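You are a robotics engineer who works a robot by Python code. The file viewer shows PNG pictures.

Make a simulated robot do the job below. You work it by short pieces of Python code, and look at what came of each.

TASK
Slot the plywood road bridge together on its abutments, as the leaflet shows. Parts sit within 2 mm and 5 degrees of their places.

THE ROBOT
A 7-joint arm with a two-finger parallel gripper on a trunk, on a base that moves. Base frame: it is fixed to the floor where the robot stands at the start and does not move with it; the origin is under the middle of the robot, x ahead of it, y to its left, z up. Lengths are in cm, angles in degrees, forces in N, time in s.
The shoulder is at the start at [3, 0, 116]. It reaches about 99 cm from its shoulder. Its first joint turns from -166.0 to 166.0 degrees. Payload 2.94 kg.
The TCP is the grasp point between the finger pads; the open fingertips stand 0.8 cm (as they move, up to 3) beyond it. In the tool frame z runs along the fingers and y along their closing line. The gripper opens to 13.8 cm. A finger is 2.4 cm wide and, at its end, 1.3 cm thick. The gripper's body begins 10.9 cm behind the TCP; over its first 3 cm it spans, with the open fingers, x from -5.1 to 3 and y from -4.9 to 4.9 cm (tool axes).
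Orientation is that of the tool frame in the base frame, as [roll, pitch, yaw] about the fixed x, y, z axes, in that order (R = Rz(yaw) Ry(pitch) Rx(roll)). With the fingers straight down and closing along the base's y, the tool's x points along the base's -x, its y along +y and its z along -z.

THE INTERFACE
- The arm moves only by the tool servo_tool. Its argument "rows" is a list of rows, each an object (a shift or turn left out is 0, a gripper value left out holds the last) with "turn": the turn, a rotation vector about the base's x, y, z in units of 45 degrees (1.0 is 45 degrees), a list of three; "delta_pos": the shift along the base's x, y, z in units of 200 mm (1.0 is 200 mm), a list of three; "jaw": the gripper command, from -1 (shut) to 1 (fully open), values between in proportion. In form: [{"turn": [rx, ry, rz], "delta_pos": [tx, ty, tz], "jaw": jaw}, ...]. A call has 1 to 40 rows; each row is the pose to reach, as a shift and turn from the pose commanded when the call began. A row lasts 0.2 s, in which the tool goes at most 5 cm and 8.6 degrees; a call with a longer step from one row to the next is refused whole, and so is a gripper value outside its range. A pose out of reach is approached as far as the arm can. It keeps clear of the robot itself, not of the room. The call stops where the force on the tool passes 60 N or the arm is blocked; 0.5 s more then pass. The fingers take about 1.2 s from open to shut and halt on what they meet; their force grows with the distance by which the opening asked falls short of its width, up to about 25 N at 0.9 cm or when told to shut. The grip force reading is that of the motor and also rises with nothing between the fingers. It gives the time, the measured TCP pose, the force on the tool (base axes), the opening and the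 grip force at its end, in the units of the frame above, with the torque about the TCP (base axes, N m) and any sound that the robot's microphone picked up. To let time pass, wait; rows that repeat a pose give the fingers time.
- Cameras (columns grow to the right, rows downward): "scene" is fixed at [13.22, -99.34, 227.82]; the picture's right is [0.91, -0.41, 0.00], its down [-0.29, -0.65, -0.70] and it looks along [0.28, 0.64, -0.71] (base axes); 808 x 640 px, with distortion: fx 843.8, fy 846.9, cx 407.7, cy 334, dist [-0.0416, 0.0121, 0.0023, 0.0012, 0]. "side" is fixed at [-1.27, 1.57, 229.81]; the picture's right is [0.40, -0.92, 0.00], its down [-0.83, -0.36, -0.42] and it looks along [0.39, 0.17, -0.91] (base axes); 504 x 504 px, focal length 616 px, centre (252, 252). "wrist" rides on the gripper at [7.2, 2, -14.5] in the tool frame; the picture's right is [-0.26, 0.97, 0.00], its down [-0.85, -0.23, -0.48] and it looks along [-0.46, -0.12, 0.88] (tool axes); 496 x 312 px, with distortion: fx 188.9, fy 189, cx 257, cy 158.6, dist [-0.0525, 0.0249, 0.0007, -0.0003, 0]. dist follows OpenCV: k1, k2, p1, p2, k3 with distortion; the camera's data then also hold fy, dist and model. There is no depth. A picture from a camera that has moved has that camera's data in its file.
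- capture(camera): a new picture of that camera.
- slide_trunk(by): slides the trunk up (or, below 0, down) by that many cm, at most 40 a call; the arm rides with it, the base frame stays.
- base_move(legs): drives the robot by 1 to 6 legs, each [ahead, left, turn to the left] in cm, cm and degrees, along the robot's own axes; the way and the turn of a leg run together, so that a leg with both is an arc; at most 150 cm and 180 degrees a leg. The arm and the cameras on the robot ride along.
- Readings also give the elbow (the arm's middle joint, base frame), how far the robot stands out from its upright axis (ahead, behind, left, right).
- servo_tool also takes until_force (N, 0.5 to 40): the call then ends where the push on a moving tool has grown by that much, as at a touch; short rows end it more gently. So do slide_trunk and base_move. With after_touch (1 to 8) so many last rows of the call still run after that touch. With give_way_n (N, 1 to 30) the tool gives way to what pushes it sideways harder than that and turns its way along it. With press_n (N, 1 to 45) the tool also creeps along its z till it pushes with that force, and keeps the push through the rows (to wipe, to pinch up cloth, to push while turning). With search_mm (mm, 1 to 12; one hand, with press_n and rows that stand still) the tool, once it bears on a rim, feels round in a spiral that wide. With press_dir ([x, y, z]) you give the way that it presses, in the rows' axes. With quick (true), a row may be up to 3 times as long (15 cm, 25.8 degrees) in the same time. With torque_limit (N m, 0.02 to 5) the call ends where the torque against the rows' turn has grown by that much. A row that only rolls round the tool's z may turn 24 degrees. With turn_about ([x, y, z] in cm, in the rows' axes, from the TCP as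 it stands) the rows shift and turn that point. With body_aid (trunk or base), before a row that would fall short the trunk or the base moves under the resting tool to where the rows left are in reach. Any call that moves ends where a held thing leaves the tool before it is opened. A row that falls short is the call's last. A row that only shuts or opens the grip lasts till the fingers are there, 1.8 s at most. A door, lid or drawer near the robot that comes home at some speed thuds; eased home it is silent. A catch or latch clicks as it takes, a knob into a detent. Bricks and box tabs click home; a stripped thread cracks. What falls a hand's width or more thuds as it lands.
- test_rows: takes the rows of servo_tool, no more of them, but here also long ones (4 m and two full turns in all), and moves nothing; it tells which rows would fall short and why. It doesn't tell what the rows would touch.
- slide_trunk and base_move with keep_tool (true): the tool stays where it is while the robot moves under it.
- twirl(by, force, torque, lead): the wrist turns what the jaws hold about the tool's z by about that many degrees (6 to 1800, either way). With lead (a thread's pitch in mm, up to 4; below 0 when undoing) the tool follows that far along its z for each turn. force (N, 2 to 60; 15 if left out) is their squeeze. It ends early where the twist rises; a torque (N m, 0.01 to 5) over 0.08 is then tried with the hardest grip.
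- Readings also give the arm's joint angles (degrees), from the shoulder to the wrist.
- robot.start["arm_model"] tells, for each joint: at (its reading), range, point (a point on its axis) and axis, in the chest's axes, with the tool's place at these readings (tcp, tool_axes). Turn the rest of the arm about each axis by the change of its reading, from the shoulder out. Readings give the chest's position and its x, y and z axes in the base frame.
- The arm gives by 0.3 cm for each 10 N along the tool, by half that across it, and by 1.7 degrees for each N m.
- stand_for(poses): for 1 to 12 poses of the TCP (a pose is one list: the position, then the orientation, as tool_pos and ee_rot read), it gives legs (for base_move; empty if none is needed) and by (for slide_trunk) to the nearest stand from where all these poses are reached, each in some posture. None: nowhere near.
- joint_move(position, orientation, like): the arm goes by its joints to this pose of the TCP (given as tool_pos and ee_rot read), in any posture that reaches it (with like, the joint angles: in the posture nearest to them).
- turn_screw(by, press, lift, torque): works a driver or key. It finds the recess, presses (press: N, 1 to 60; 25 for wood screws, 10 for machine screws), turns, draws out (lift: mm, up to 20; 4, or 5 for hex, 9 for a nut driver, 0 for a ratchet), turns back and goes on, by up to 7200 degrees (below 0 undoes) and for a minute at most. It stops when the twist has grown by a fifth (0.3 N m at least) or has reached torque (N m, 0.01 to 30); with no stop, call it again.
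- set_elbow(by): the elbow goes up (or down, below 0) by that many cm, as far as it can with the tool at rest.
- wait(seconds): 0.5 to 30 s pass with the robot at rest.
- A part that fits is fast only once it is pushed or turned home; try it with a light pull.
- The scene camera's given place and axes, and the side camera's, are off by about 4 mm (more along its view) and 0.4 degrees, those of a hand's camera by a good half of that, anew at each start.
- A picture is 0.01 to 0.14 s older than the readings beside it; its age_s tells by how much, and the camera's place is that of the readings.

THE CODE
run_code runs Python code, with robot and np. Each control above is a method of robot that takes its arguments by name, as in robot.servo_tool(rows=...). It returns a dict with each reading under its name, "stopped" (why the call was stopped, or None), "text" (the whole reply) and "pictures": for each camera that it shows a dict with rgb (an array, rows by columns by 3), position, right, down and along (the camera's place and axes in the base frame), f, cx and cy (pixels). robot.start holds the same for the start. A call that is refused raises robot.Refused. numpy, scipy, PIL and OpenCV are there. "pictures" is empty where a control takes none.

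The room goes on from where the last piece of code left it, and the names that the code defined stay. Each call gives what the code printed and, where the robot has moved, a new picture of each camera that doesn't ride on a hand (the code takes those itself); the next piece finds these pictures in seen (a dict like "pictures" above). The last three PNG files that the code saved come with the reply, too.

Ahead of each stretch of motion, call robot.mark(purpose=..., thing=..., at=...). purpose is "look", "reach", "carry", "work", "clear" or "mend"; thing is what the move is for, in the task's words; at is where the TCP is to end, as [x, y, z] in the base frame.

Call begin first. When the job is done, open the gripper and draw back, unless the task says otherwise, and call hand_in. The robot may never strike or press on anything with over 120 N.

Request:
begin()

```text
The code runs in /workdir/runs/start0.
clock: 0.0
tool_pos: [32.36, -13.91, 107.01]
ee_rot: [-180.0, 0.1, 180.0]
wrist_force: [1.0, 0.1, 0.2]
wrist_torque: [0.03, 0.03, -0.01]
finger_gap: 13.8
finger_force: 0.0
joint angles: [2.8, -2.1, -22.1, 128.3, -1.0, 53.6, -24.3]
elbow: [5.0, -1.26, 151.91]
trunk travel left (down, up): [-38.0, 7.4]
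robot x, y, heading: [-0.18, -0.25, 0.2]
stands out: [37.4, 28.3, 28.3, 28.3]
chest position: [0.01, 0.01, 115.99]
chest axes: [[1.0, 0.0, 0.0], [0.0, 1.0, 0.0], [0.0, 0.0, 1.0]]
at 0 s; pictures: scene, side
```

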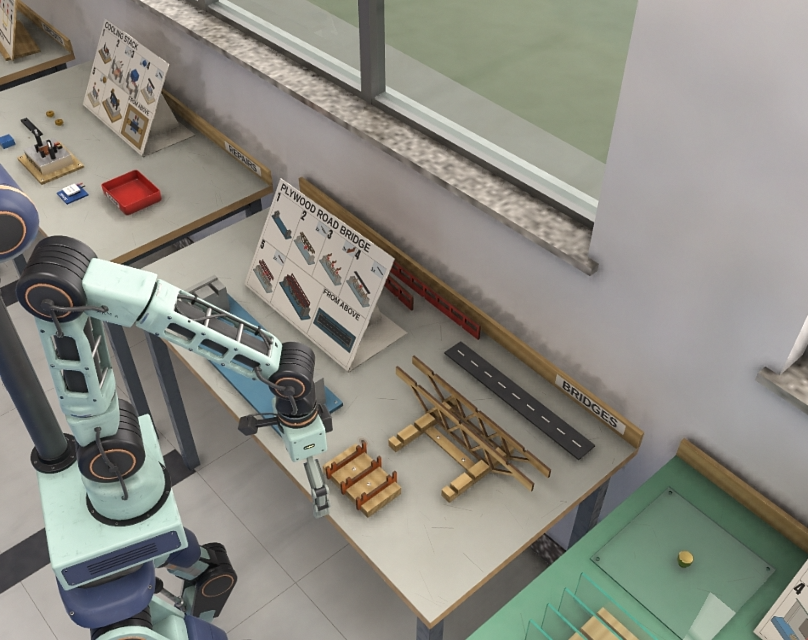

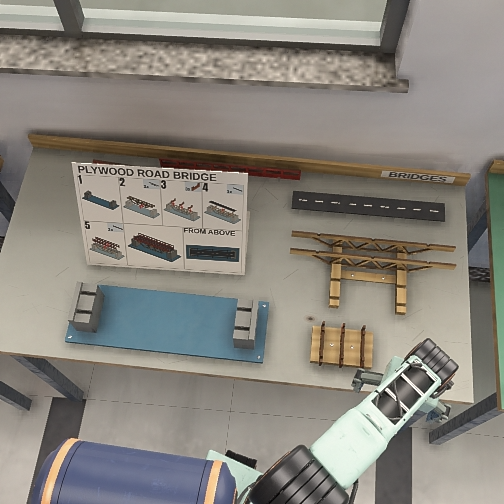

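```python
from PIL import Image
import cv2, json
print(robot.start.keys())
for k,v in robot.start.items():
    if k!='pictures': print(k, v)
P=robot.start['pictures']
for k,v in P.items():
    print(k,{a:b for a,b in v.items() if a!='rgb'})
def crop(p,box,s,name):
    im=Image.fromarray(p['rgb'] if isinstance(p,dict) else p).crop(box)
    im=im.resize((int(im.width*s),int(im.height*s)),Image.LANCZOS); im.save(name)
crop(P['side'],(60,150,260,290),6,'a.png')
crop(P['scene'],(235,165,415,385),5,'b.png')
w=robot.capture(camera='wrist')
print(w['text'])
crop(w['pictures']['wrist'],(0,0,496,312),2,'c.png')
```

```text
dict_keys(['stopped', 'text', 'clock', 'tool_pos', 'ee_rot', 'wrist_force', 'wrist_torque', 'finger_gap', 'finger_force', 'joint angles', 'elbow', 'trunk travel left (down, up)', 'robot x, y, heading', 'stands out', 'chest position', 'chest axes', 'pictures', 'arm_model'])
stopped None
text clock: 0.0
tool_pos: [32.36, -13.91, 107.01]
ee_rot: [-180.0, 0.1, 180.0]
wrist_force: [1.0, 0.1, 0.2]
wrist_torque: [0.03, 0.03, -0.01]
finger_gap: 13.8
finger_force: 0.0
joint angles: [2.8, -2.1, -22.1, 128.3, -1.0, 53.6, -24.3]
elbow: [5.0, -1.26, 151.91]
trunk travel left (down, up): [-38.0, 7.4]
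robot x, y, heading: [-0.18, -0.25, 0.2]
stands out: [37.4, 28.3, 28.3, 28.3]
chest position: [0.01, 0.01, 115.99]
chest axes: [[1.0, 0.0, 0.0], [0.0, 1.0, 0.0], [0.0, 0.0, 1.0]]
clock 0.0
tool_pos [32.36, -13.91, 107.01]
ee_rot [-180.0, 0.1, 180.0]
wrist_force [1.0, 0.1, 0.2]
wrist_torque [0.03, 0.03, -0.01]
finger_gap 13.8
finger_force 0.0
joint angles [2.8, -2.1, -22.1, 128.3, -1.0, 53.6, -24.3]
elbow [5.0, -1.26, 151.91]
trunk travel left (down, up) [-38.0, 7.4]
robot x, y, heading [-0.18, -0.25, 0.2]
stands out [37.4, 28.3, 28.3, 28.3]
chest position [0.01, 0.01, 115.99]
chest axes [[1.0, 0.0, 0.0], [0.0, 1.0, 0.0], [0.0, 0.0, 1.0]]
arm_model {'at': [2.79, -2.05, -22.1, 128.26, -0.96, 53.65, -24.3], 'range': [[-164.0, 164.0], [-84.0, 118.0], [-147.0, 147.0], [2.0, 147.0], [-164.0, 164.0], [-115.0, 115.0], [-172.0, 172.0]], 'point': [[3.0, 0.0, -14.0], [3.0, 0.0, 0.0], [2.61, 0.02, 10.79], [4.81, -1.38, 36.09], [14.86, -5.98, 32.21], [32.33, -13.87, 18.1], [32.33, -13.87, 11.1]], 'axis': [[0.0, 0.0, -1.0], [0.0487, 0.9988, 0.0], [-0.0358, 0.0017, 0.9994], [0.4206, 0.9072, 0.0135], [0.734, -0.3315, -0.5927], [0.4116, 0.9114, 0.0], [0.0001, -0.0001, -1.0]], 'slides': [False, False, False, False, False, False, False], 'tcp': [32.33, -13.87, -9.1], 'tool_axes': [[-1.0, 0.0, -0.0001], [0.0, 1.0, -0.0001], [0.0001, -0.0001, -1.0]]}
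scene {'position': array([ 13.22, -99.34, 227.82]), 'right': array([ 0.914 , -0.4058,  0.    ]), 'down': array([-0.2889, -0.6507, -0.7023]), 'along': array([ 0.285 ,  0.6418, -0.7119]), 'f': 843.8, 'cx': 407.7, 'cy': 334.0, 'fy': 846.9, 'dist': array([-0.0416,  0.0121,  0.0023,  0.0012,  0.    ]), 'model': 'radial', 'age_s': 0.103}
wrist {'position': array([ 25.03, -12.05, 121.51]), 'right': array([ 2.606e-01,  9.655e-01, -6.000e-04]), 'down': array([ 0.8498, -0.229 ,  0.4749]), 'along': array([ 0.4583, -0.1242, -0.8801]), 'f': 188.9, 'cx': 257.0, 'cy': 158.6, 'fy': 189.0, 'dist': array([-0.0525,  0.0249,  0.0007, -0.0003,  0.    ]), 'model': 'radial', 'age_s': 0.045}
side {'position': array([ -1.27,   1.57, 229.81]), 'right': array([ 0.4001, -0.9165,  0.    ]), 'down': array([-0.8302, -0.3624, -0.4236]), 'along': array([ 0.3882,  0.1695, -0.9059]), 'f': 615.9, 'cx': 252.0, 'cy': 252.0, 'age_s': 0.095}
taken
at 0 s; pictures: a.png, b.png, c.png
```

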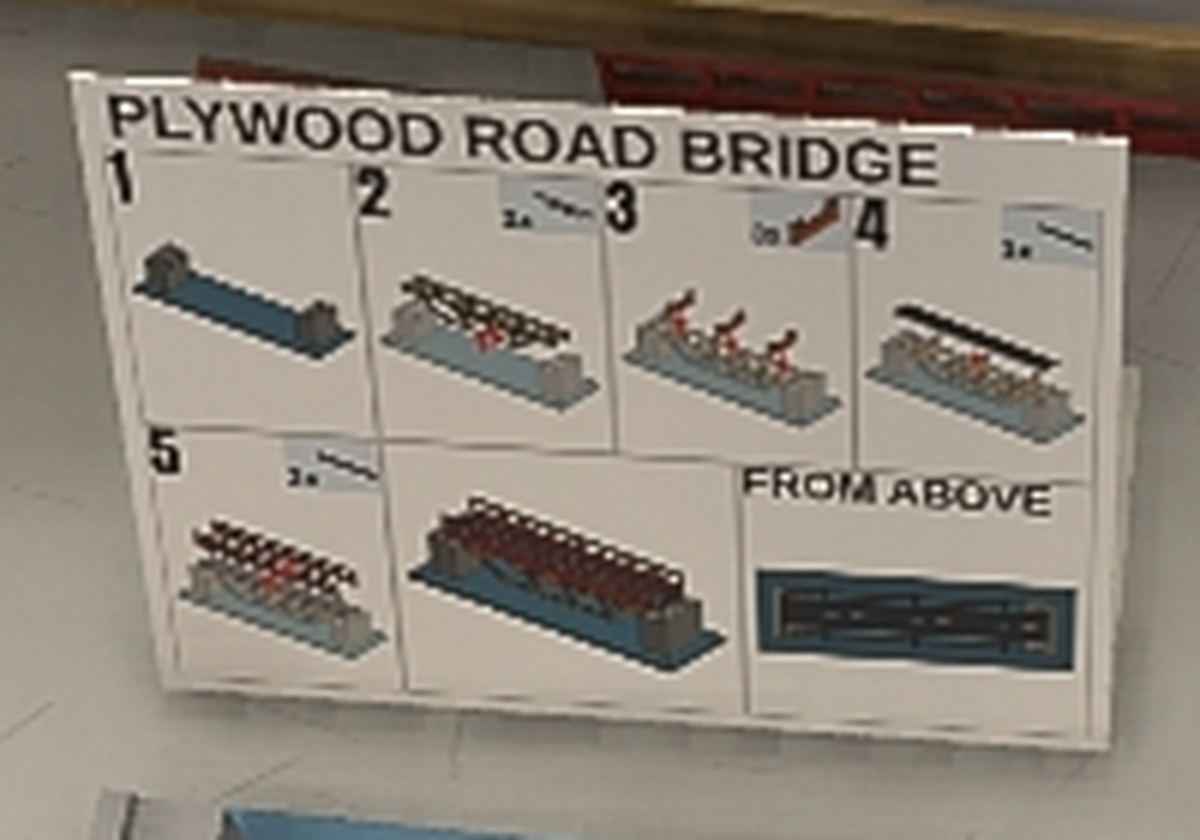

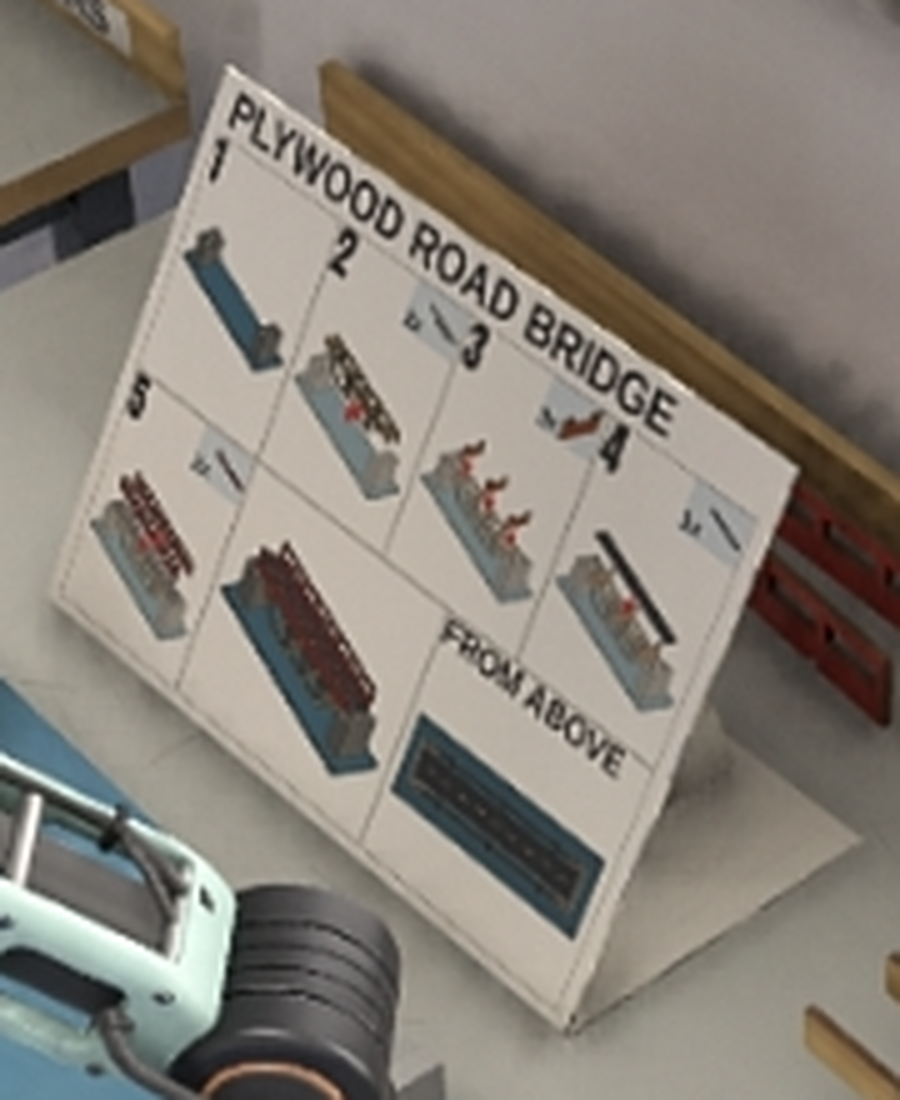

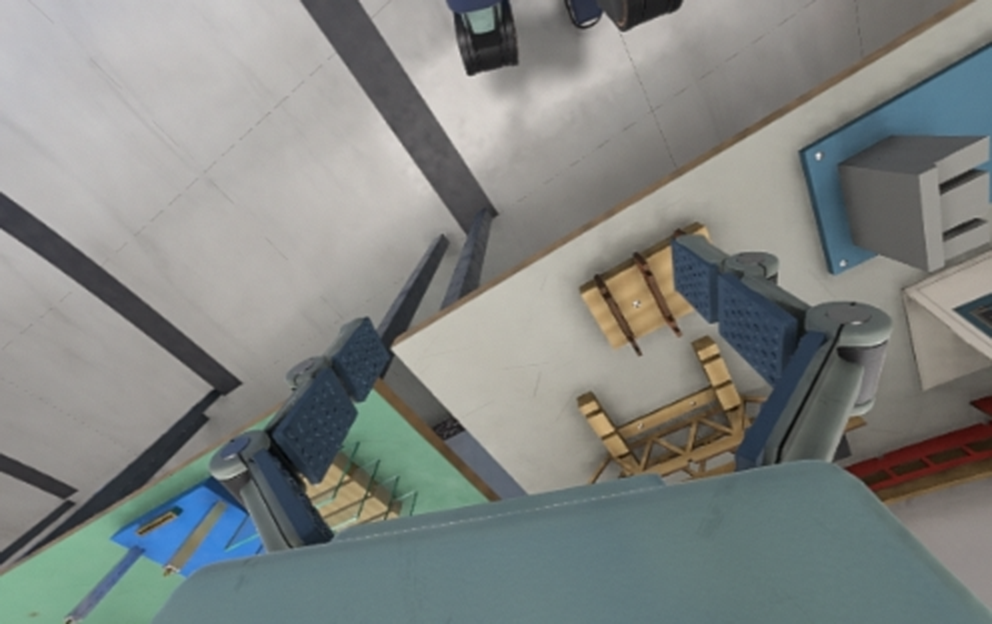

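```python
def cap(cam,n=8):
    ims=[]
    for i in range(n):
        r=robot.capture(camera=cam); p=r['pictures'][cam]; ims.append(p['rgb'].astype(float))
    p=dict(p); p['rgb']=np.clip(np.mean(ims,0)+.5,0,255).astype(np.uint8); p['sd']=np.std(ims,0).mean()
    return p
S0=cap('scene');D0=cap('side');W0=cap('wrist')
print(S0['sd'],D0['sd'],W0['sd'])
crop(S0,(310,330,620,530),5,'a.png')
crop(D0,(280,180,470,380),6,'b.png')
crop(S0,(370,245,500,355),9,'c.png')
```

```text
0.706552377336626 0.69085763240802 5.751153563408747
at 0 s; pictures: a.png, b.png, c.png
```

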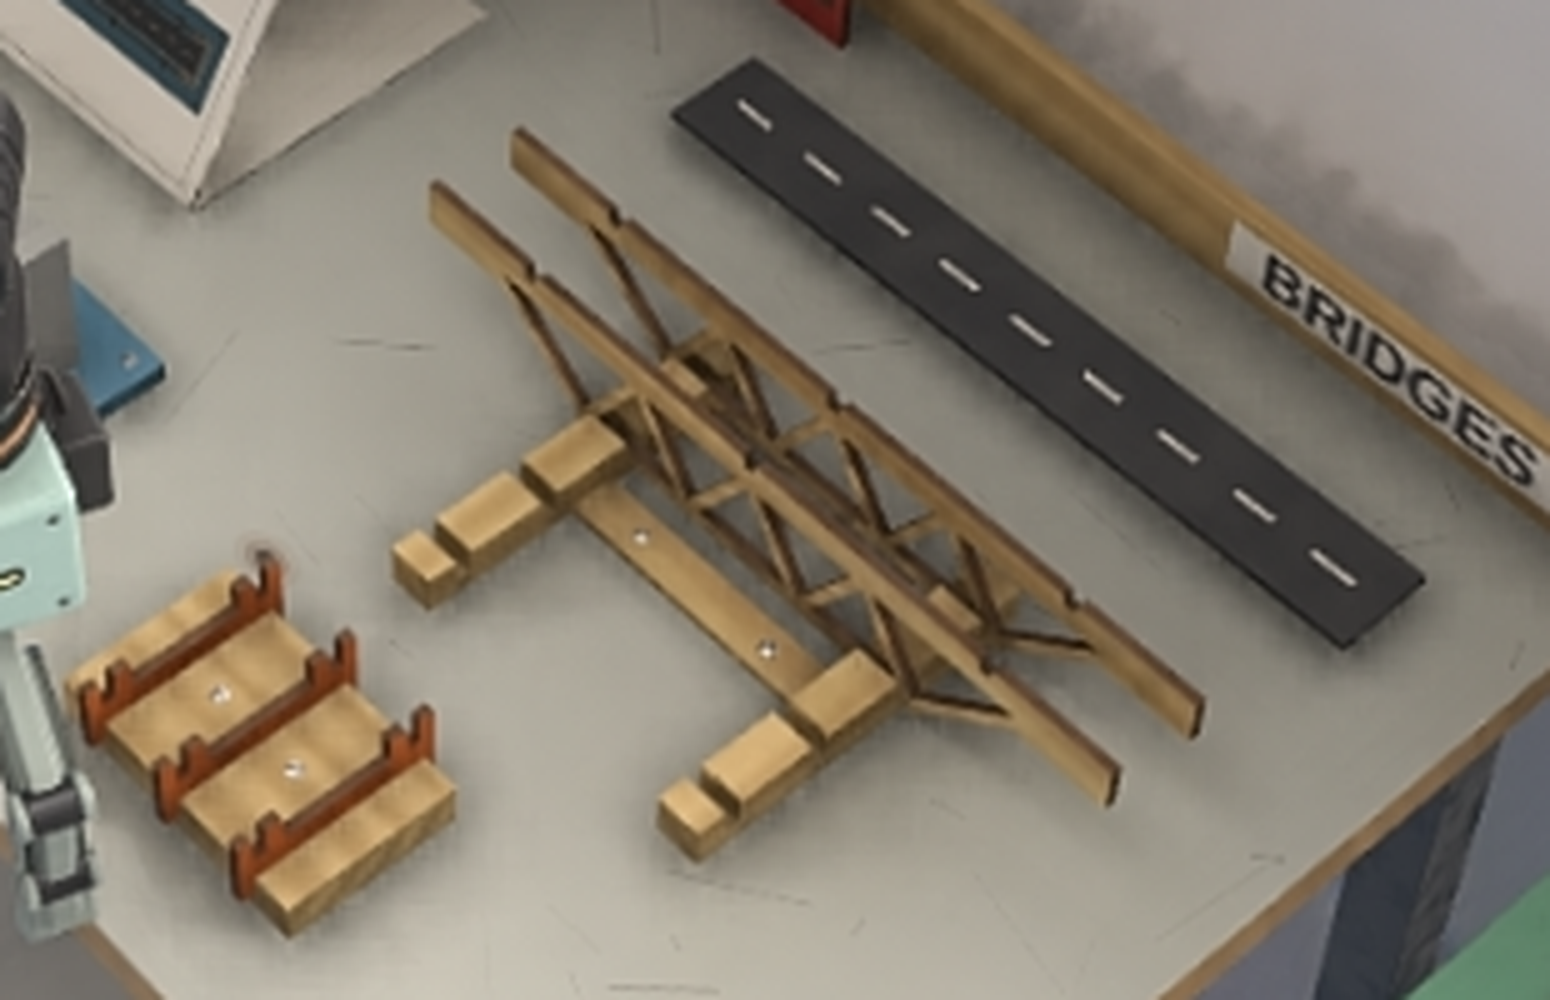

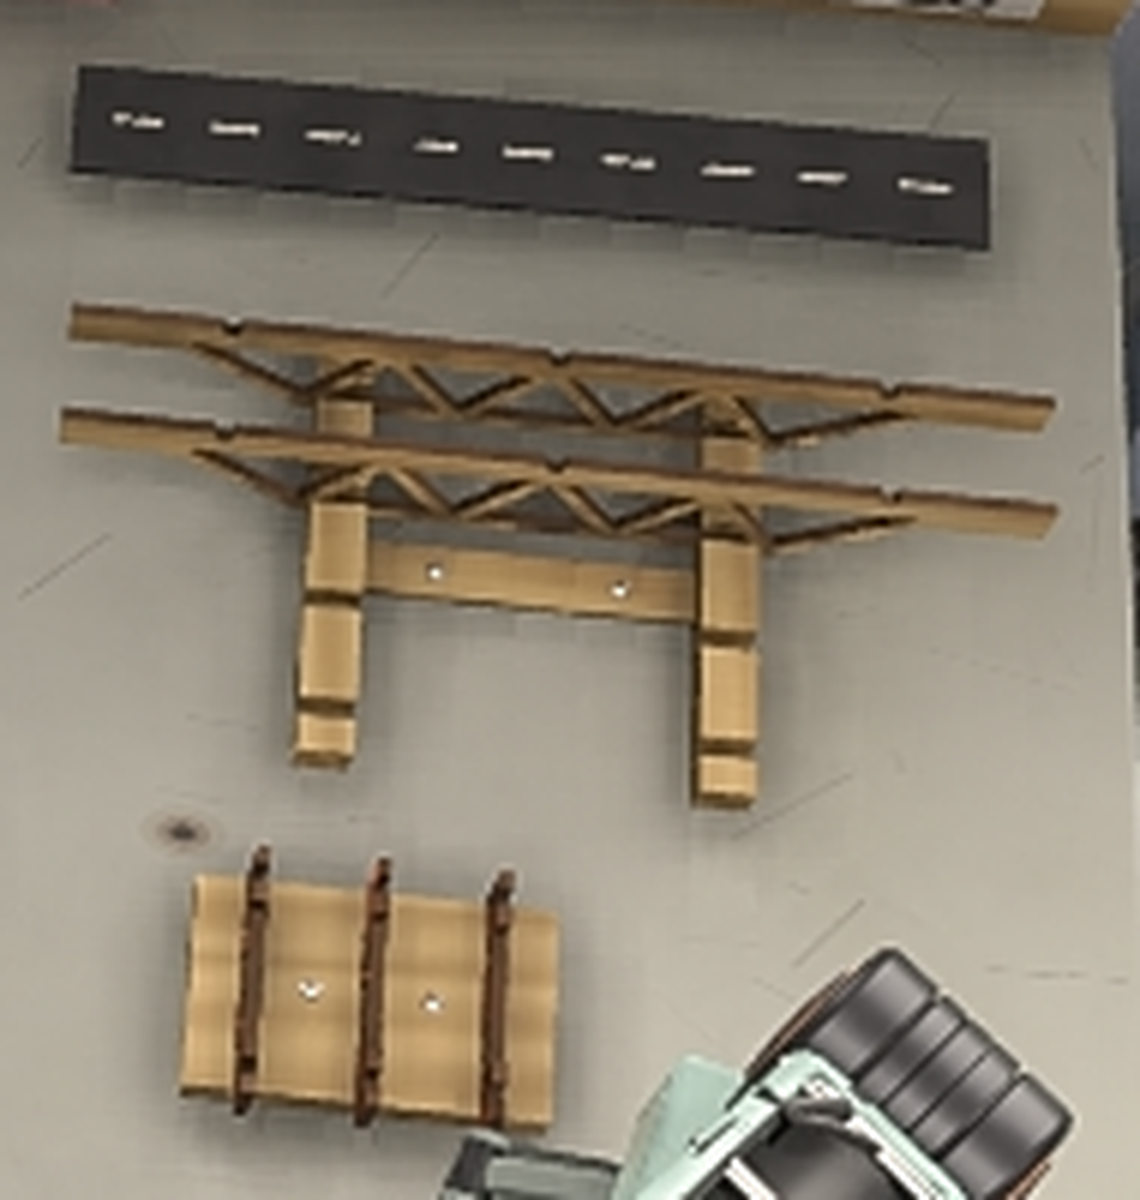

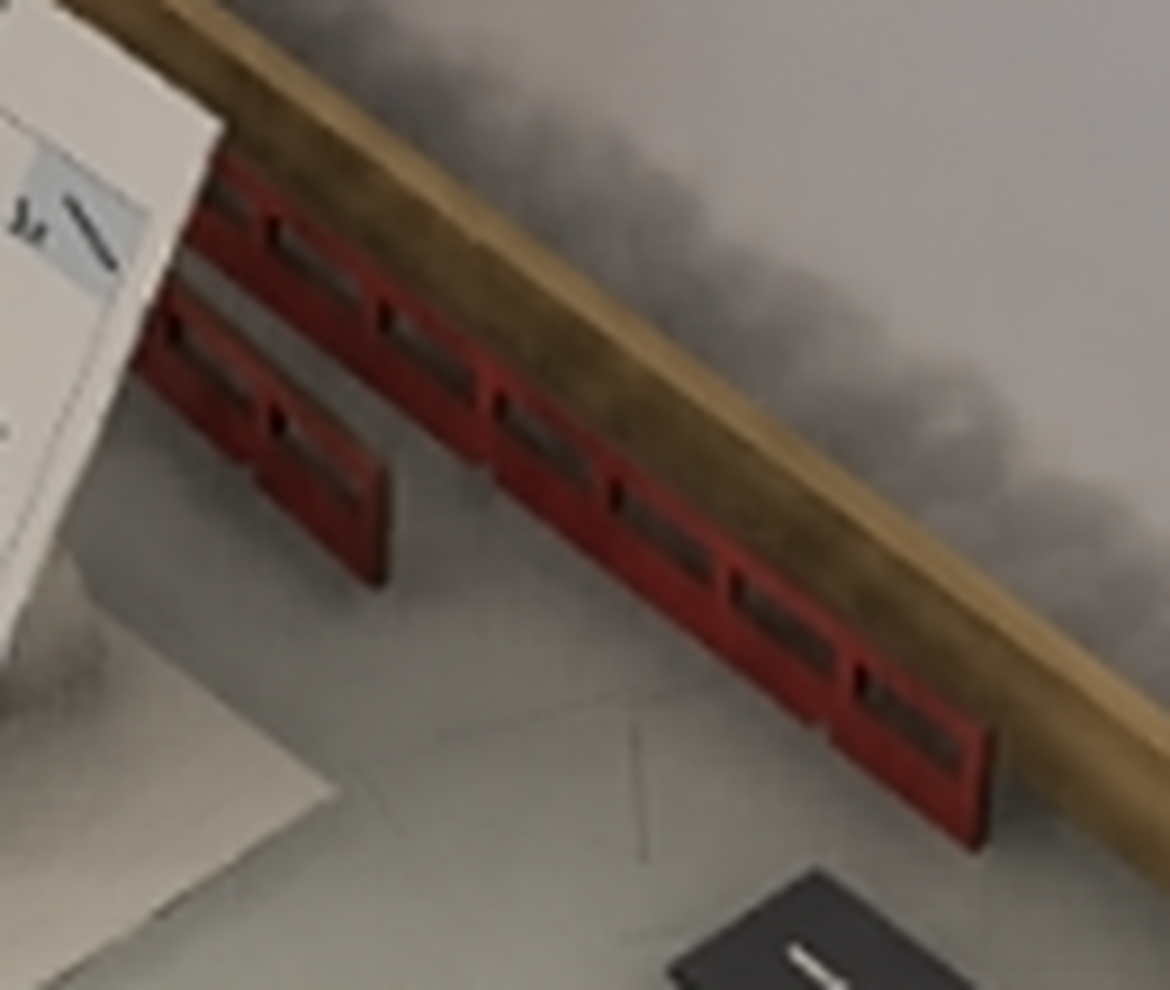

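```python
from scipy.spatial.transform import Rotation as Rot
from scipy.optimize import least_squares
def Kd(p):
    K=np.array([[p['f'],0,p['cx']],[0,p.get('fy',p['f']),p['cy']],[0,0,1.]])
    return K,np.array(p.get('dist',np.zeros(5)),float)
def Rc(p):
    R=np.array([p['right'],p['down'],p['along']],float)
    u,s,vt=np.linalg.svd(R); return u@vt
def proj(p,X):
    X=np.atleast_2d(np.array(X,float)); K,d=Kd(p)
    c=(X-p['position'])@Rc(p).T
    x=c[:,0]/c[:,2];y=c[:,1]/c[:,2];r2=x*x+y*y
    k=1+d[0]*r2+d[1]*r2*r2+d[4]*r2**3
    xd=x*k+2*d[2]*x*y+d[3]*(r2+2*x*x); yd=y*k+d[2]*(r2+2*y*y)+2*d[3]*x*y
    o=np.c_[K[0,0]*xd+K[0,2],K[1,1]*yd+K[1,2]]
    o[c[:,2]<=0]=-1e4
    return o
def ray(p,uv):
    K,d=Kd(p)
    n=cv2.undistortPointsIter(np.array(uv,float).reshape(-1,1,2),K,d,None,None,(3,50,1e-9)).reshape(-1,2)
    v=np.c_[n,np.ones(len(n))]@Rc(p); return (v/np.linalg.norm(v,axis=1)[:,None]).squeeze()
def onz(p,uv,z):
    v=ray(p,uv); return p['position']+v*((z-p['position'][2])/v[...,2:3])
def tri(*obs):
    A=np.zeros((3,3));b=np.zeros(3)
    for p,uv in obs:
        v=ray(p,uv);M=np.eye(3)-np.outer(v,v);A+=M;b+=M@p['position']
    X=np.linalg.solve(A,b)
    return X,[np.round(proj(p,X)[0]-uv,1) for p,uv in obs]
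def c2p(box,s,xy): return np.array(xy)/s+np.array(box[:2])-0.5
np.set_printoptions(precision=2,suppress=True,linewidth=160)
sa=lambda xy:c2p((310,330),5,xy); db=lambda xy:c2p((280,180),6,xy)
pairs={'deckFL':((753,58),(80,66)),'deckNL':((671,112),(71,171)),'deckFR':((1425,577),(989,142)),'deckNR':((1345,645),(989,249)),
'scr1':((641,538),(435,572)),'scr2':((767,650),(620,589)),'scr3':((220,694),(311,989)),'scr4':((294,769),(432,1002)),
'tFL':((518,128),(73,305)),'tNL':((436,182),(62,410)),'tFR':((1204,700),(1056,400)),'tNR':((1119,768),(1058,509)),
'tFmid':((838,402),(560,355)),'tNmid':((756,460),(556,462))}
for k,(a,b) in pairs.items(): print(k,*tri((S0,sa(a)),(D0,db(b))))
crop(D0,(55,270,280,375),7,'a.png')
crop(W0,(270,30,496,260),5,'b.png')
crop(D0,(60,135,320,200),6,'c.png')
```

```text
deckFL [83.69 26.41 80.69] [array([ 2.5, -2.4]), array([-0.7,  3. ])]
deckNL [78.4  24.71 80.71] [array([ 2.4, -2.2]), array([-0.7,  2.8])]
deckFR [ 96.58 -13.54  80.71] [array([ 3.1, -3. ]), array([-0.9,  3.3])]
deckNR [ 91.47 -15.12  80.44] [array([ 2.8, -2.6]), array([-0.8,  2.9])]
scr1 [66.44  2.63 80.04] [array([ 3. , -2.5]), array([-0.8,  3.2])]
scr2 [68.82 -5.07 80.15] [array([ 3.2, -2.7]), array([-0.8,  3.3])]
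scr3 [45.99  1.01 81.93] [array([ 3.1, -2.3]), array([-0.7,  3.2])]
scr4 [47.44 -3.75 81.95] [array([ 3.2, -2.4]), array([-0.7,  3.3])]
tFL [68.72 21.12 87.29] [array([ 2.7, -2.4]), array([-0.7,  3. ])]
tNL [64.   19.7  87.11] [array([ 2.6, -2.2]), array([-0.7,  3. ])]
tFR [ 81.23 -19.01  87.28] [array([ 3.1, -2.9]), array([-0.9,  3.3])]
tNR [ 76.4  -20.48  87.23] [array([ 3. , -2.7]), array([-0.8,  3.1])]
tFmid [74.92  1.06 87.01] [array([ 3. , -2.8]), array([-0.8,  3.3])]
tNmid [70.16 -0.41 87.  ] [array([ 2.8, -2.4]), array([-0.7,  3. ])]
at 0 s; pictures: a.png, b.png, c.png
```

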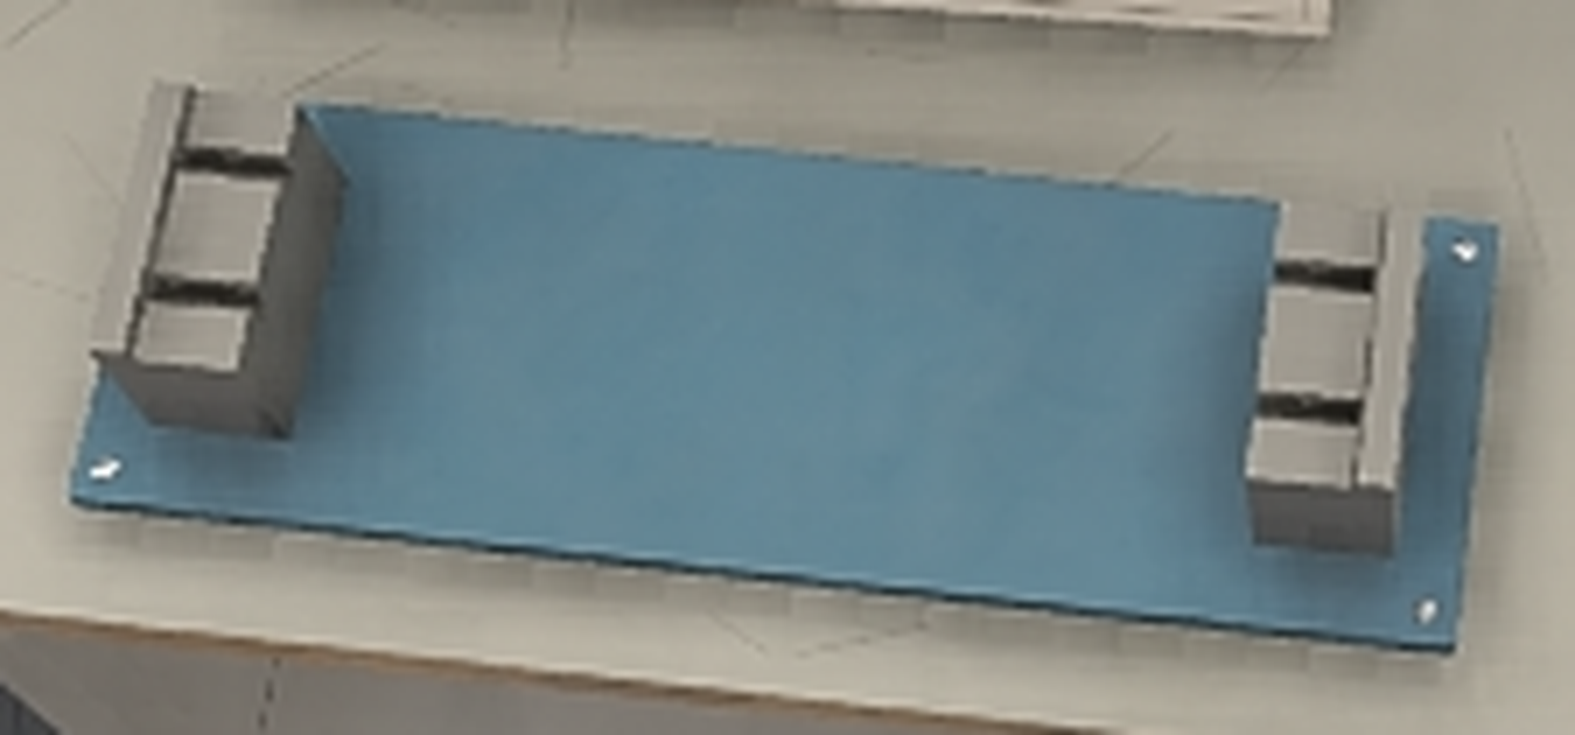

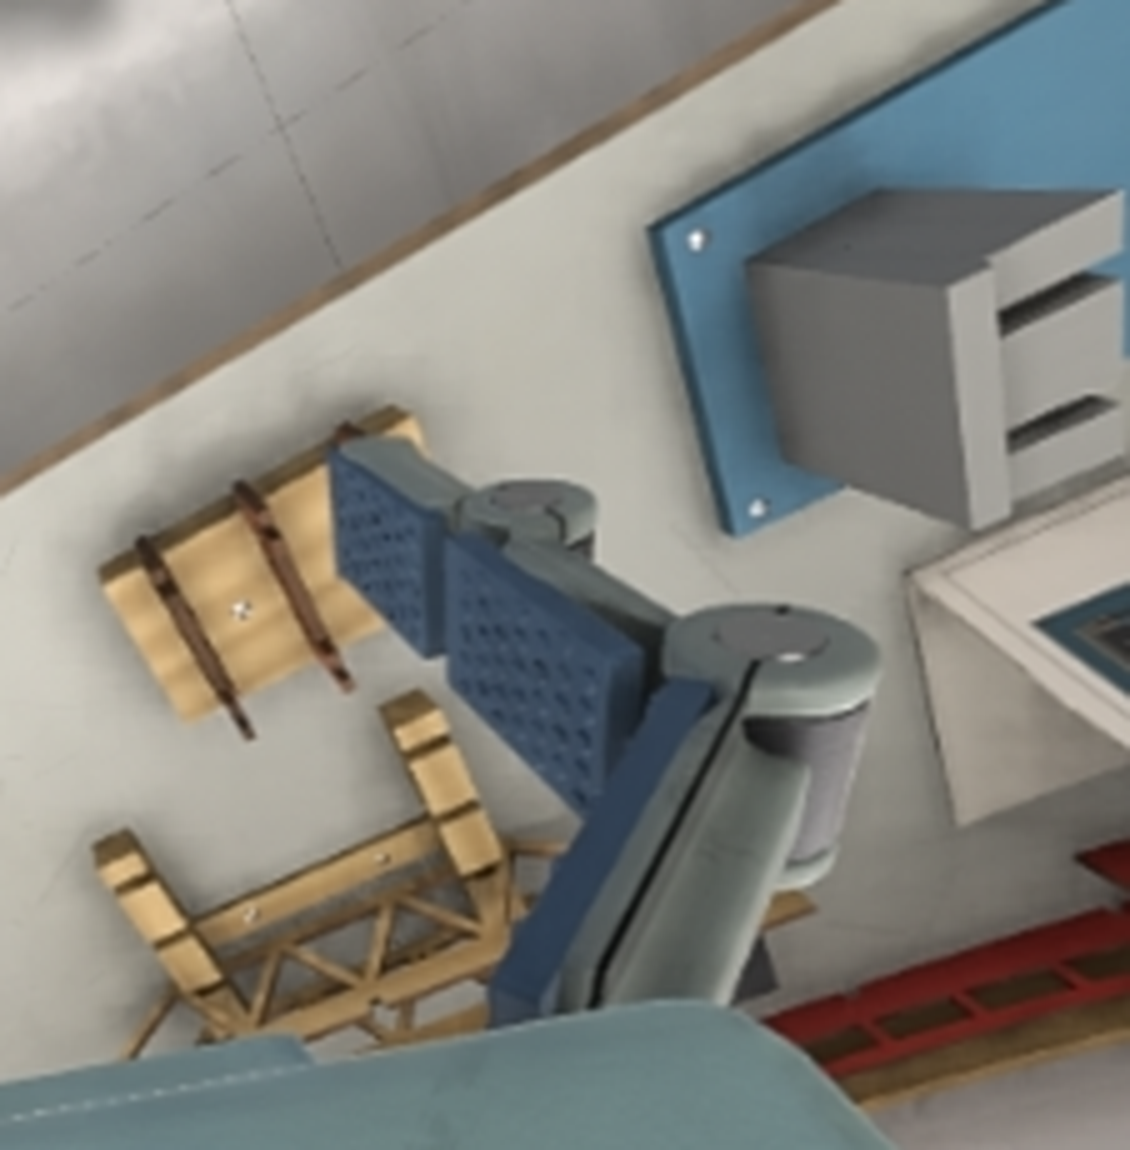

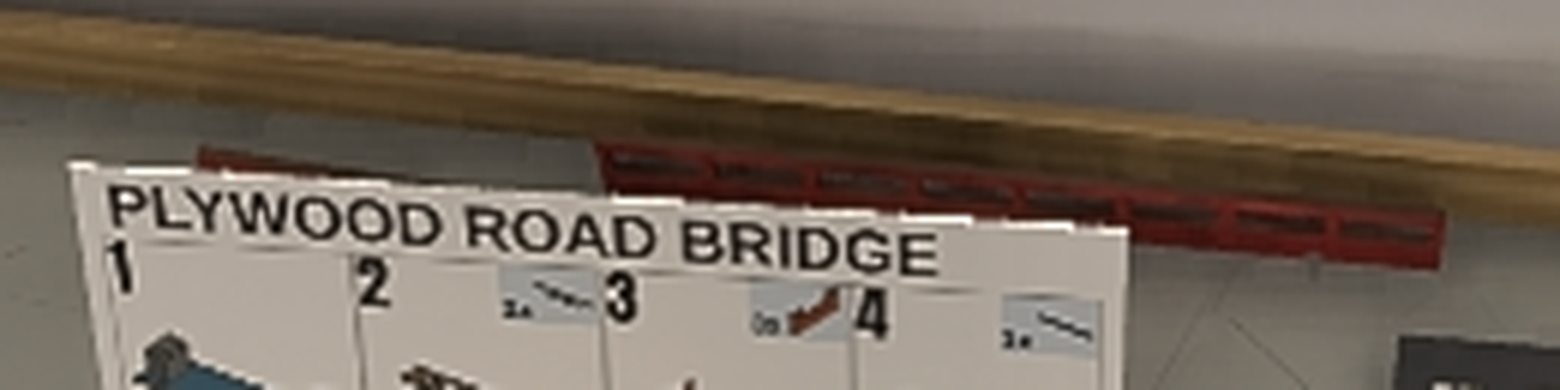

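```python
crop(S0,(0,380,330,640),4,'a.png')
crop(S0,(140,160,420,450),4,'b.png')
crop(D0,(0,330,504,504),3,'c.png')
wb=lambda xy:c2p((270,30),5,xy); da=lambda xy:c2p((55,270),7,xy); dc=lambda xy:c2p((60,135),6,xy); sc=lambda xy:c2p((370,245),9,xy); sb=lambda xy:c2p((235,165),5,xy); dl=lambda xy:c2p((60,150),6,xy)
OBS={}
for k,(a,b) in pairs.items(): OBS[k]=[('S',sa(a)),('D',db(b))]
OBS['scr1'].append(('W0',wb((382,858))));OBS['scr2'].append(('W0',wb((252,914))));OBS['scr4'].append(('W0',wb((240,609))))
OBS['bsFR']=[('S',sa((129,359))),('D',da((1464,249))),('W0',wb((759,509)))]
OBS['bsNR']=[('D',da((1428,609))),('W0',wb((697,239)))]
OBS['tNmid'].append(('W0',wb((385,1012))))
OBS['lfTR']=[('S',sb((797,467))),('D',dl((1128,142)))]
OBS['lfTL']=[('S',sb((229,66))),('D',dl((68,74)))]
OBS['lfBL']=[('S',sb((51,592))),('D',dl((162,688)))]
OBS['lfBR']=[('S',sb((570,1034))),('D',dl((1108,750))),('W0',wb((906,574)))]
OBS['rFtopR']=[('S',sc((990,727))),('D',dc((1444,212)))]
OBS['lfback']=[('S',sc((338,793))),('W0',wb((960,826)))]
OBS['rNbotR']=[('S',sc((378,590))),('W0',wb((1077,857)))]
CAM={'S':S0,'D':D0,'W0':W0}
for k,o in OBS.items(): print(k,*tri(*[(CAM[c],uv) for c,uv in o]))
```

```text
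deckFL [83.69 26.41 80.69] [array([ 2.5, -2.4]), array([-0.7,  3. ])]
deckNL [78.4  24.71 80.71] [array([ 2.4, -2.2]), array([-0.7,  2.8])]
deckFR [ 96.58 -13.54  80.71] [array([ 3.1, -3. ]), array([-0.9,  3.3])]
deckNR [ 91.47 -15.12  80.44] [array([ 2.8, -2.6]), array([-0.8,  2.9])]
scr1 [66.4   2.77 80.19] [array([ 2.6, -3.4]), array([-1.2,  2.9]), array([-1.3, -0.1])]
scr2 [68.86 -4.88 80.11] [array([ 3. , -3.3]), array([-1.5,  3. ]), array([-1.1, -0. ])]
scr3 [45.99  1.01 81.93] [array([ 3.1, -2.3]), array([-0.7,  3.2])]
scr4 [47.45 -3.62 81.91] [array([ 3. , -2.8]), array([-1.2,  3.1]), array([-0.8,  0.1])]
tFL [68.72 21.12 87.29] [array([ 2.7, -2.4]), array([-0.7,  3. ])]
tNL [64.   19.7  87.11] [array([ 2.6, -2.2]), array([-0.7,  3. ])]
tFR [ 81.23 -19.01  87.28] [array([ 3.1, -2.9]), array([-0.9,  3.3])]
tNR [ 76.4  -20.48  87.23] [array([ 3. , -2.7]), array([-0.8,  3.1])]
tFmid [74.92  1.06 87.01] [array([ 3. , -2.8]), array([-0.8,  3.3])]
tNmid [70.09 -0.21 87.28] [array([ 2.1, -3.8]), array([-1.4,  2.5]), array([-2.1, -0.3])]
bsFR [49.03 20.54 81.15] [array([ 2.3, -2.5]), array([-0.9,  3. ]), array([-1. ,  0.4])]
bsNR [36.41 16.48 81.51] [array([-0.8,  1.7]), array([0.1, 2.4])]
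lfTR [ 69.43  33.74 106.09] [array([ 2. , -1.9]), array([-0.6,  2.6])]
lfTL [ 55.63  73.51 106.08] [array([ 1.6, -1.5]), array([-0.5,  2.2])]
lfBL [41.35 68.15 80.51] [array([ 1.6, -1.2]), array([-0.5,  1.9])]
lfBR [55.21 28.78 80.15] [array([ 1.6, -2.4]), array([-1. ,  2.8]), array([-1.5,  0.8])]
rFtopR [88.8  26.48 83.99] [array([ 2.4, -2.4]), array([-0.7,  2.9])]
lfback [72.13 34.22 80.77] [array([-0.8, -1.3]), array([-2. , -0.1])]
rNbotR [76.44 41.18 80.57] [array([-0.8, -1.1]), array([-2., -0.])]
at 0 s; pictures: a.png, b.png, c.png
```

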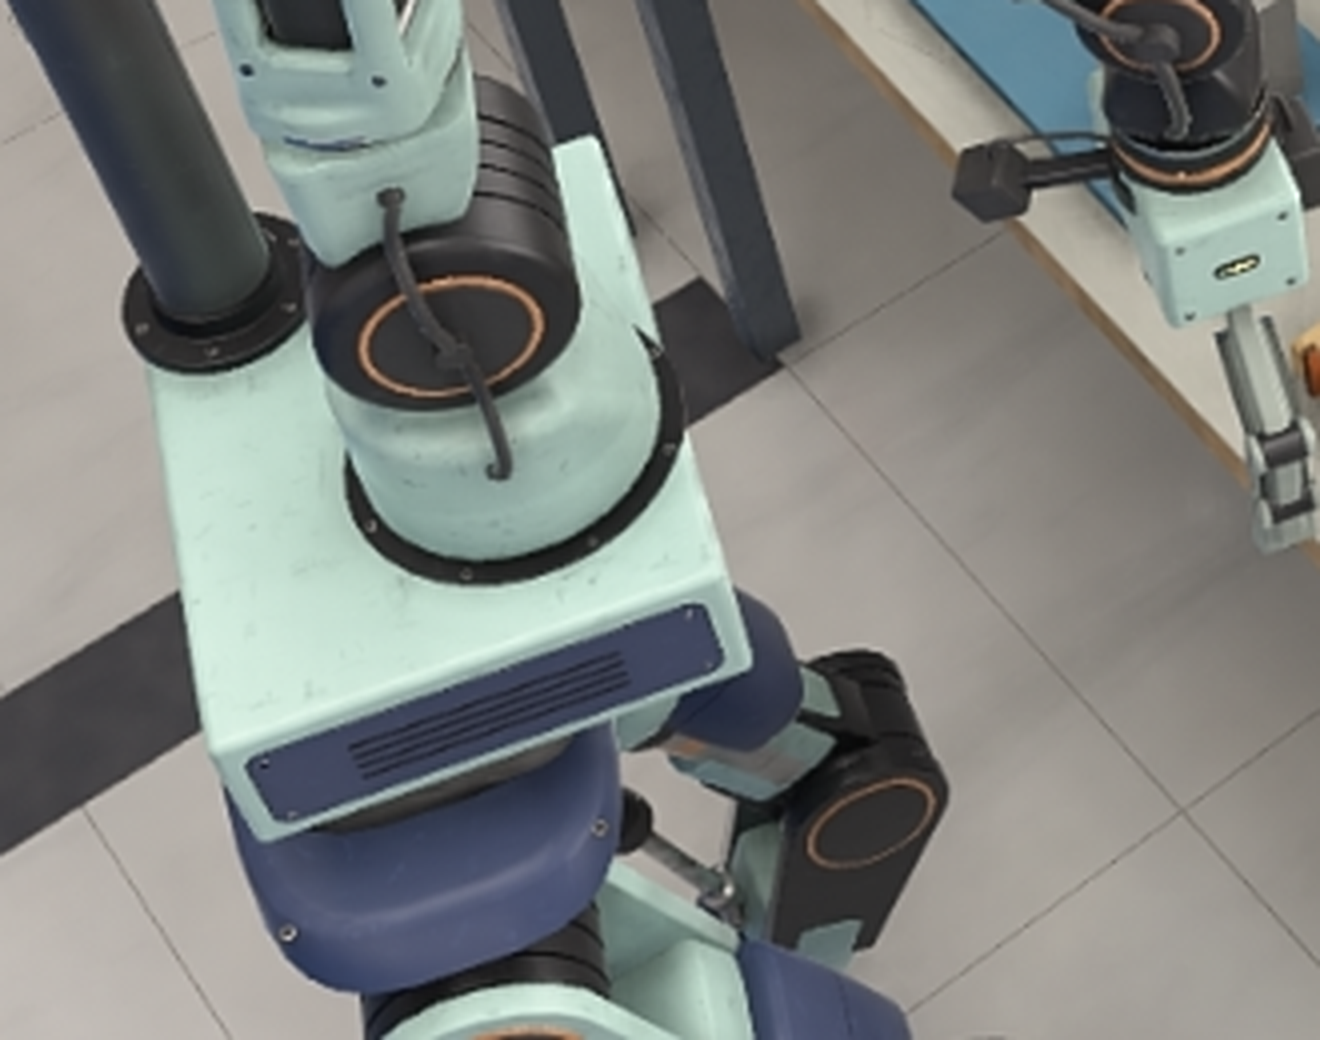

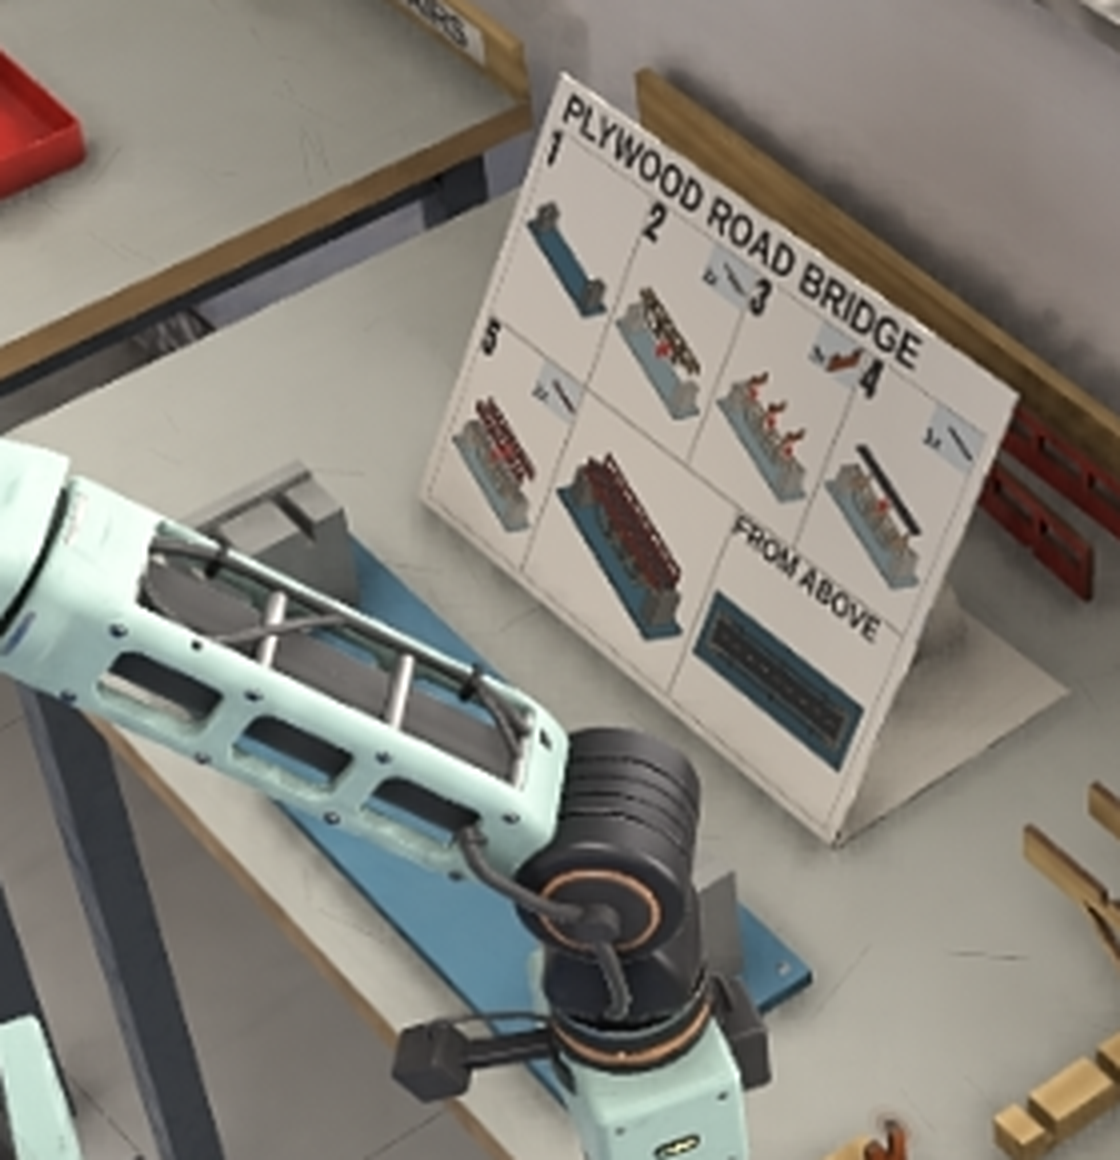

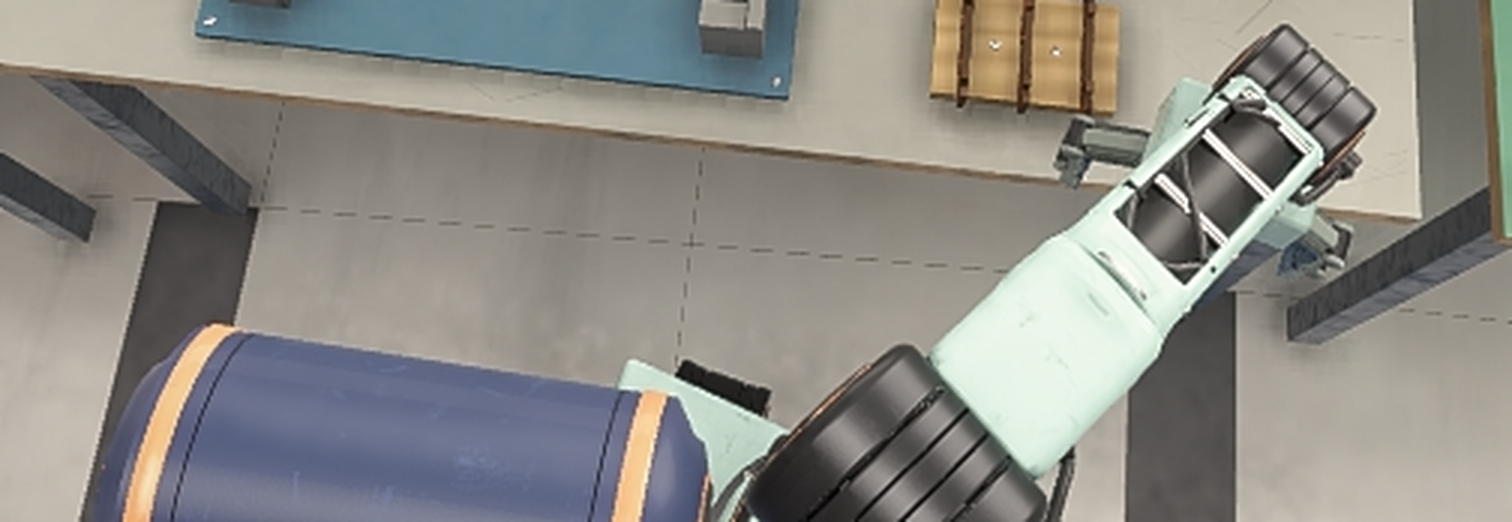

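```python
def adj(p,x):
    q=dict(p); R=Rc(p); R2=Rot.from_rotvec(np.radians(x[3:6])).as_matrix()@R
    q['position']=p['position']+R.T@x[:3]; q['right'],q['down'],q['along']=R2; return q
def ba(OBS,CAM,extra=None,verbose=True):
    keys=[k for k in OBS if len(OBS[k])>1]
    X0=np.array([tri(*[(CAM[c],uv) for c,uv in OBS[k]])[0] for k in keys])
    def cams(x): return {c:adj(p,x[0:6] if c[0]=='S' else x[6:12] if c[0]=='D' else x[12:18]) for c,p in CAM.items()}
    sg=np.array([.3,.3,.5,.3,.3,.3]*2+[.15,.15,.25,.15,.15,.15])
    def res(x):
        C=cams(x);X=x[18:].reshape(-1,3);r=[x[:18]/sg]
        for k,P in zip(keys,X):
            for c,uv in OBS[k]: r.append((proj(C[c],P)[0]-uv)/0.35)
        if extra: r.append(extra(dict(zip(keys,X))))
        return np.concatenate(r)
    s=least_squares(res,np.r_[np.zeros(18),X0.ravel()],loss='soft_l1',f_scale=2)
    C=cams(s.x);X=dict(zip(keys,s.x[18:].reshape(-1,3)))
    if verbose:
        print(s.x[:18].reshape(3,6))
        for k in keys: print(k,T(X[k]),[(c,np.round(proj(C[c],X[k])[0]-uv,1).tolist()) for c,uv in OBS[k]])
    return s.x[:18],C,X
TH=np.radians(17.3); RT=Rot.from_rotvec([0,0,TH]).as_matrix()
T=lambda X:np.array(X,float)@RT      # base -> table axes
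B=lambda U:np.array(U,float)@RT.T
ex=lambda X:np.array([X['deckFL'][2]-X['deckFR'][2],X['deckNL'][2]-X['deckNR'][2],X['tFL'][2]-X['tFR'][2],X['tNL'][2]-X['tNR'][2],X['lfTL'][2]-X['lfTR'][2],X['bsFR'][2]-X['bsNR'][2]])/0.15
xc,C,X=ba(OBS,CAM,ex)
D=C['D'];S=C['S']
for n,uv in {'edgeR':c2p((0,330),3,(1420,214)),'edgeM':c2p((0,330),3,(700,139)),'edgeL':c2p((0,330),3,(0,63)),'back1':dc((0,80)),'back2':dc((1550,225))}.items(): print(n,T(onz(D,uv,80)))
for n,uv,z in [('bNL',da((72,497)),81),('bNR',da((1453,647)),81),('bFR',da((1498,226)),81),('bsNL',da((105,468)),81),('rNL',dc((200,148)),84),('rFL',dc((594,143)),84),('rFR',dc((1444,212)),84)]: print(n,T(onz(D,uv,z)))
print('rNR',T(onz(S,sc((385,465)),84)))
print('abut', *[T(tri((D,da(a)),(C['W0'],wb(b)))[0]) for a,b in [((1396,489),(947,287)),((1424,212),(972,531)),((1247,479),(1122,190))]])
for n,uv in {'c1':(750,668),'c2':(598,140),'c3':(212,750)}.items(): print(n,onz(S,c2p((0,380),4,uv),100))
print('legs',T(onz(D,c2p((0,330),3,(245,213)),0)),T(onz(D,c2p((0,330),3,(1290,340)),0)))
```

```text
[[ 0.11 -0.11  0.22 -0.22 -0.04  0.46]
 [-0.12  0.12 -0.18  0.18  0.15 -0.03]
 [-0.03  0.01  0.03 -0.07  0.01 -0.16]]
deckFL [87.58  0.69 81.17] [('S', [0.0, -0.1]), ('D', [0.0, 0.1])]
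deckNL [82.13  0.67 81.03] [('S', [-0.0, 0.2]), ('D', [-0.1, -0.1])]
deckFR [ 88.11 -41.2   81.19] [('S', [0.0, 0.0]), ('D', [-0.0, -0.0])]
deckNR [ 82.77 -41.21  80.98] [('S', [-0.3, 0.1]), ('D', [0.2, -0.4])]
scr1 [ 64.21 -16.89  80.34] [('S', [0.1, -0.2]), ('D', [0.0, 0.1]), ('W0', [-0.1, -0.1])]
scr2 [ 64.23 -24.92  80.33] [('S', [0.1, 0.0]), ('D', [-0.2, 0.3]), ('W0', [0.0, 0.2])]
scr3 [ 44.27 -12.38  82.  ] [('S', [0.1, -0.0]), ('D', [-0.0, 0.1])]
scr4 [ 44.23 -17.38  82.04] [('S', [0.1, 0.1]), ('D', [0.1, 0.2]), ('W0', [0.2, 0.0])]
tFL [71.79  0.07 87.62] [('S', [0.1, -0.2]), ('D', [-0.0, 0.2])]
tNL [66.86  0.1  87.46] [('S', [0.0, -0.2]), ('D', [0.1, 0.1])]
tFR [ 71.9  -41.91  87.63] [('S', [-0.0, 0.0]), ('D', [-0.0, -0.1])]
tNR [ 66.9  -41.89  87.51] [('S', [-0.1, 0.2]), ('D', [-0.0, -0.2])]
tFmid [ 71.79 -20.9   87.34] [('S', [0.2, -0.2]), ('D', [-0.1, 0.3])]
tNmid [ 66.83 -20.87  87.43] [('S', [-0.2, -0.4]), ('D', [-0.0, -0.3]), ('W0', [-0.8, -0.2])]
bsFR [53.03  5.3  81.05] [('S', [0.3, 0.1]), ('D', [0.1, 0.1]), ('W0', [0.2, -0.2])]
bsNR [39.48  5.24 81.06] [('D', [-0.1, 0.1]), ('W0', [0.0, 0.1])]
lfTR [ 76.13  11.89 106.44] [('S', [-0.1, 0.1]), ('D', [0.0, -0.1])]
lfTL [ 74.68  53.92 106.43] [('S', [0.0, -0.1]), ('D', [0.0, 0.1])]
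lfBL [59.65 53.18 80.6 ] [('S', [-0.3, 0.2]), ('D', [0.1, -0.4])]
lfBR [61.38 11.35 80.09] [('S', [-0.2, 0.1]), ('D', [-0.0, -0.1]), ('W0', [-0.0, 0.2])]
rFtopR [92.45 -0.75 84.48] [('S', [0.0, -0.0]), ('D', [-0.0, 0.0])]
lfback [80.34 12.04 80.14] [('S', [-0.0, -0.0]), ('W0', [-0.0, 0.0])]
rNbotR [86.59 17.47 79.95] [('S', [0.1, 0.1]), ('W0', [0.1, -0.0])]
edgeR [ 34.59 -47.26  80.  ]
edgeM [34.29 11.   80.  ]
edgeL [34.25 69.78 80.  ]
back1 [95.26 69.45 80.  ]
back2 [95.17 -5.9  80.  ]
bNL [38.3  53.81 81.  ]
bNR [38.27  4.21 81.  ]
bFR [54.1   4.19 81.  ]
bsNL [39.48 52.89 81.  ]
rNL [89.98 57.42 84.  ]
rFL [92.25 39.11 84.  ]
rFR [92.78 -0.76 84.  ]
rNR [87.24 18.02 84.  ]
abut [41.16  6.53 89.76] [51.19  6.62 89.63] [41.2  11.58 89.1 ]
c1 [  9.85 -14.98 100.  ]
c2 [  9.76  16.64 100.  ]
c3 [-12.03  -9.9  100.  ]
legs [37.81 70.52  0.  ] [ 36.73 -57.47   0.  ]
at 0 s; pictures: none, as the robot has not moved
```

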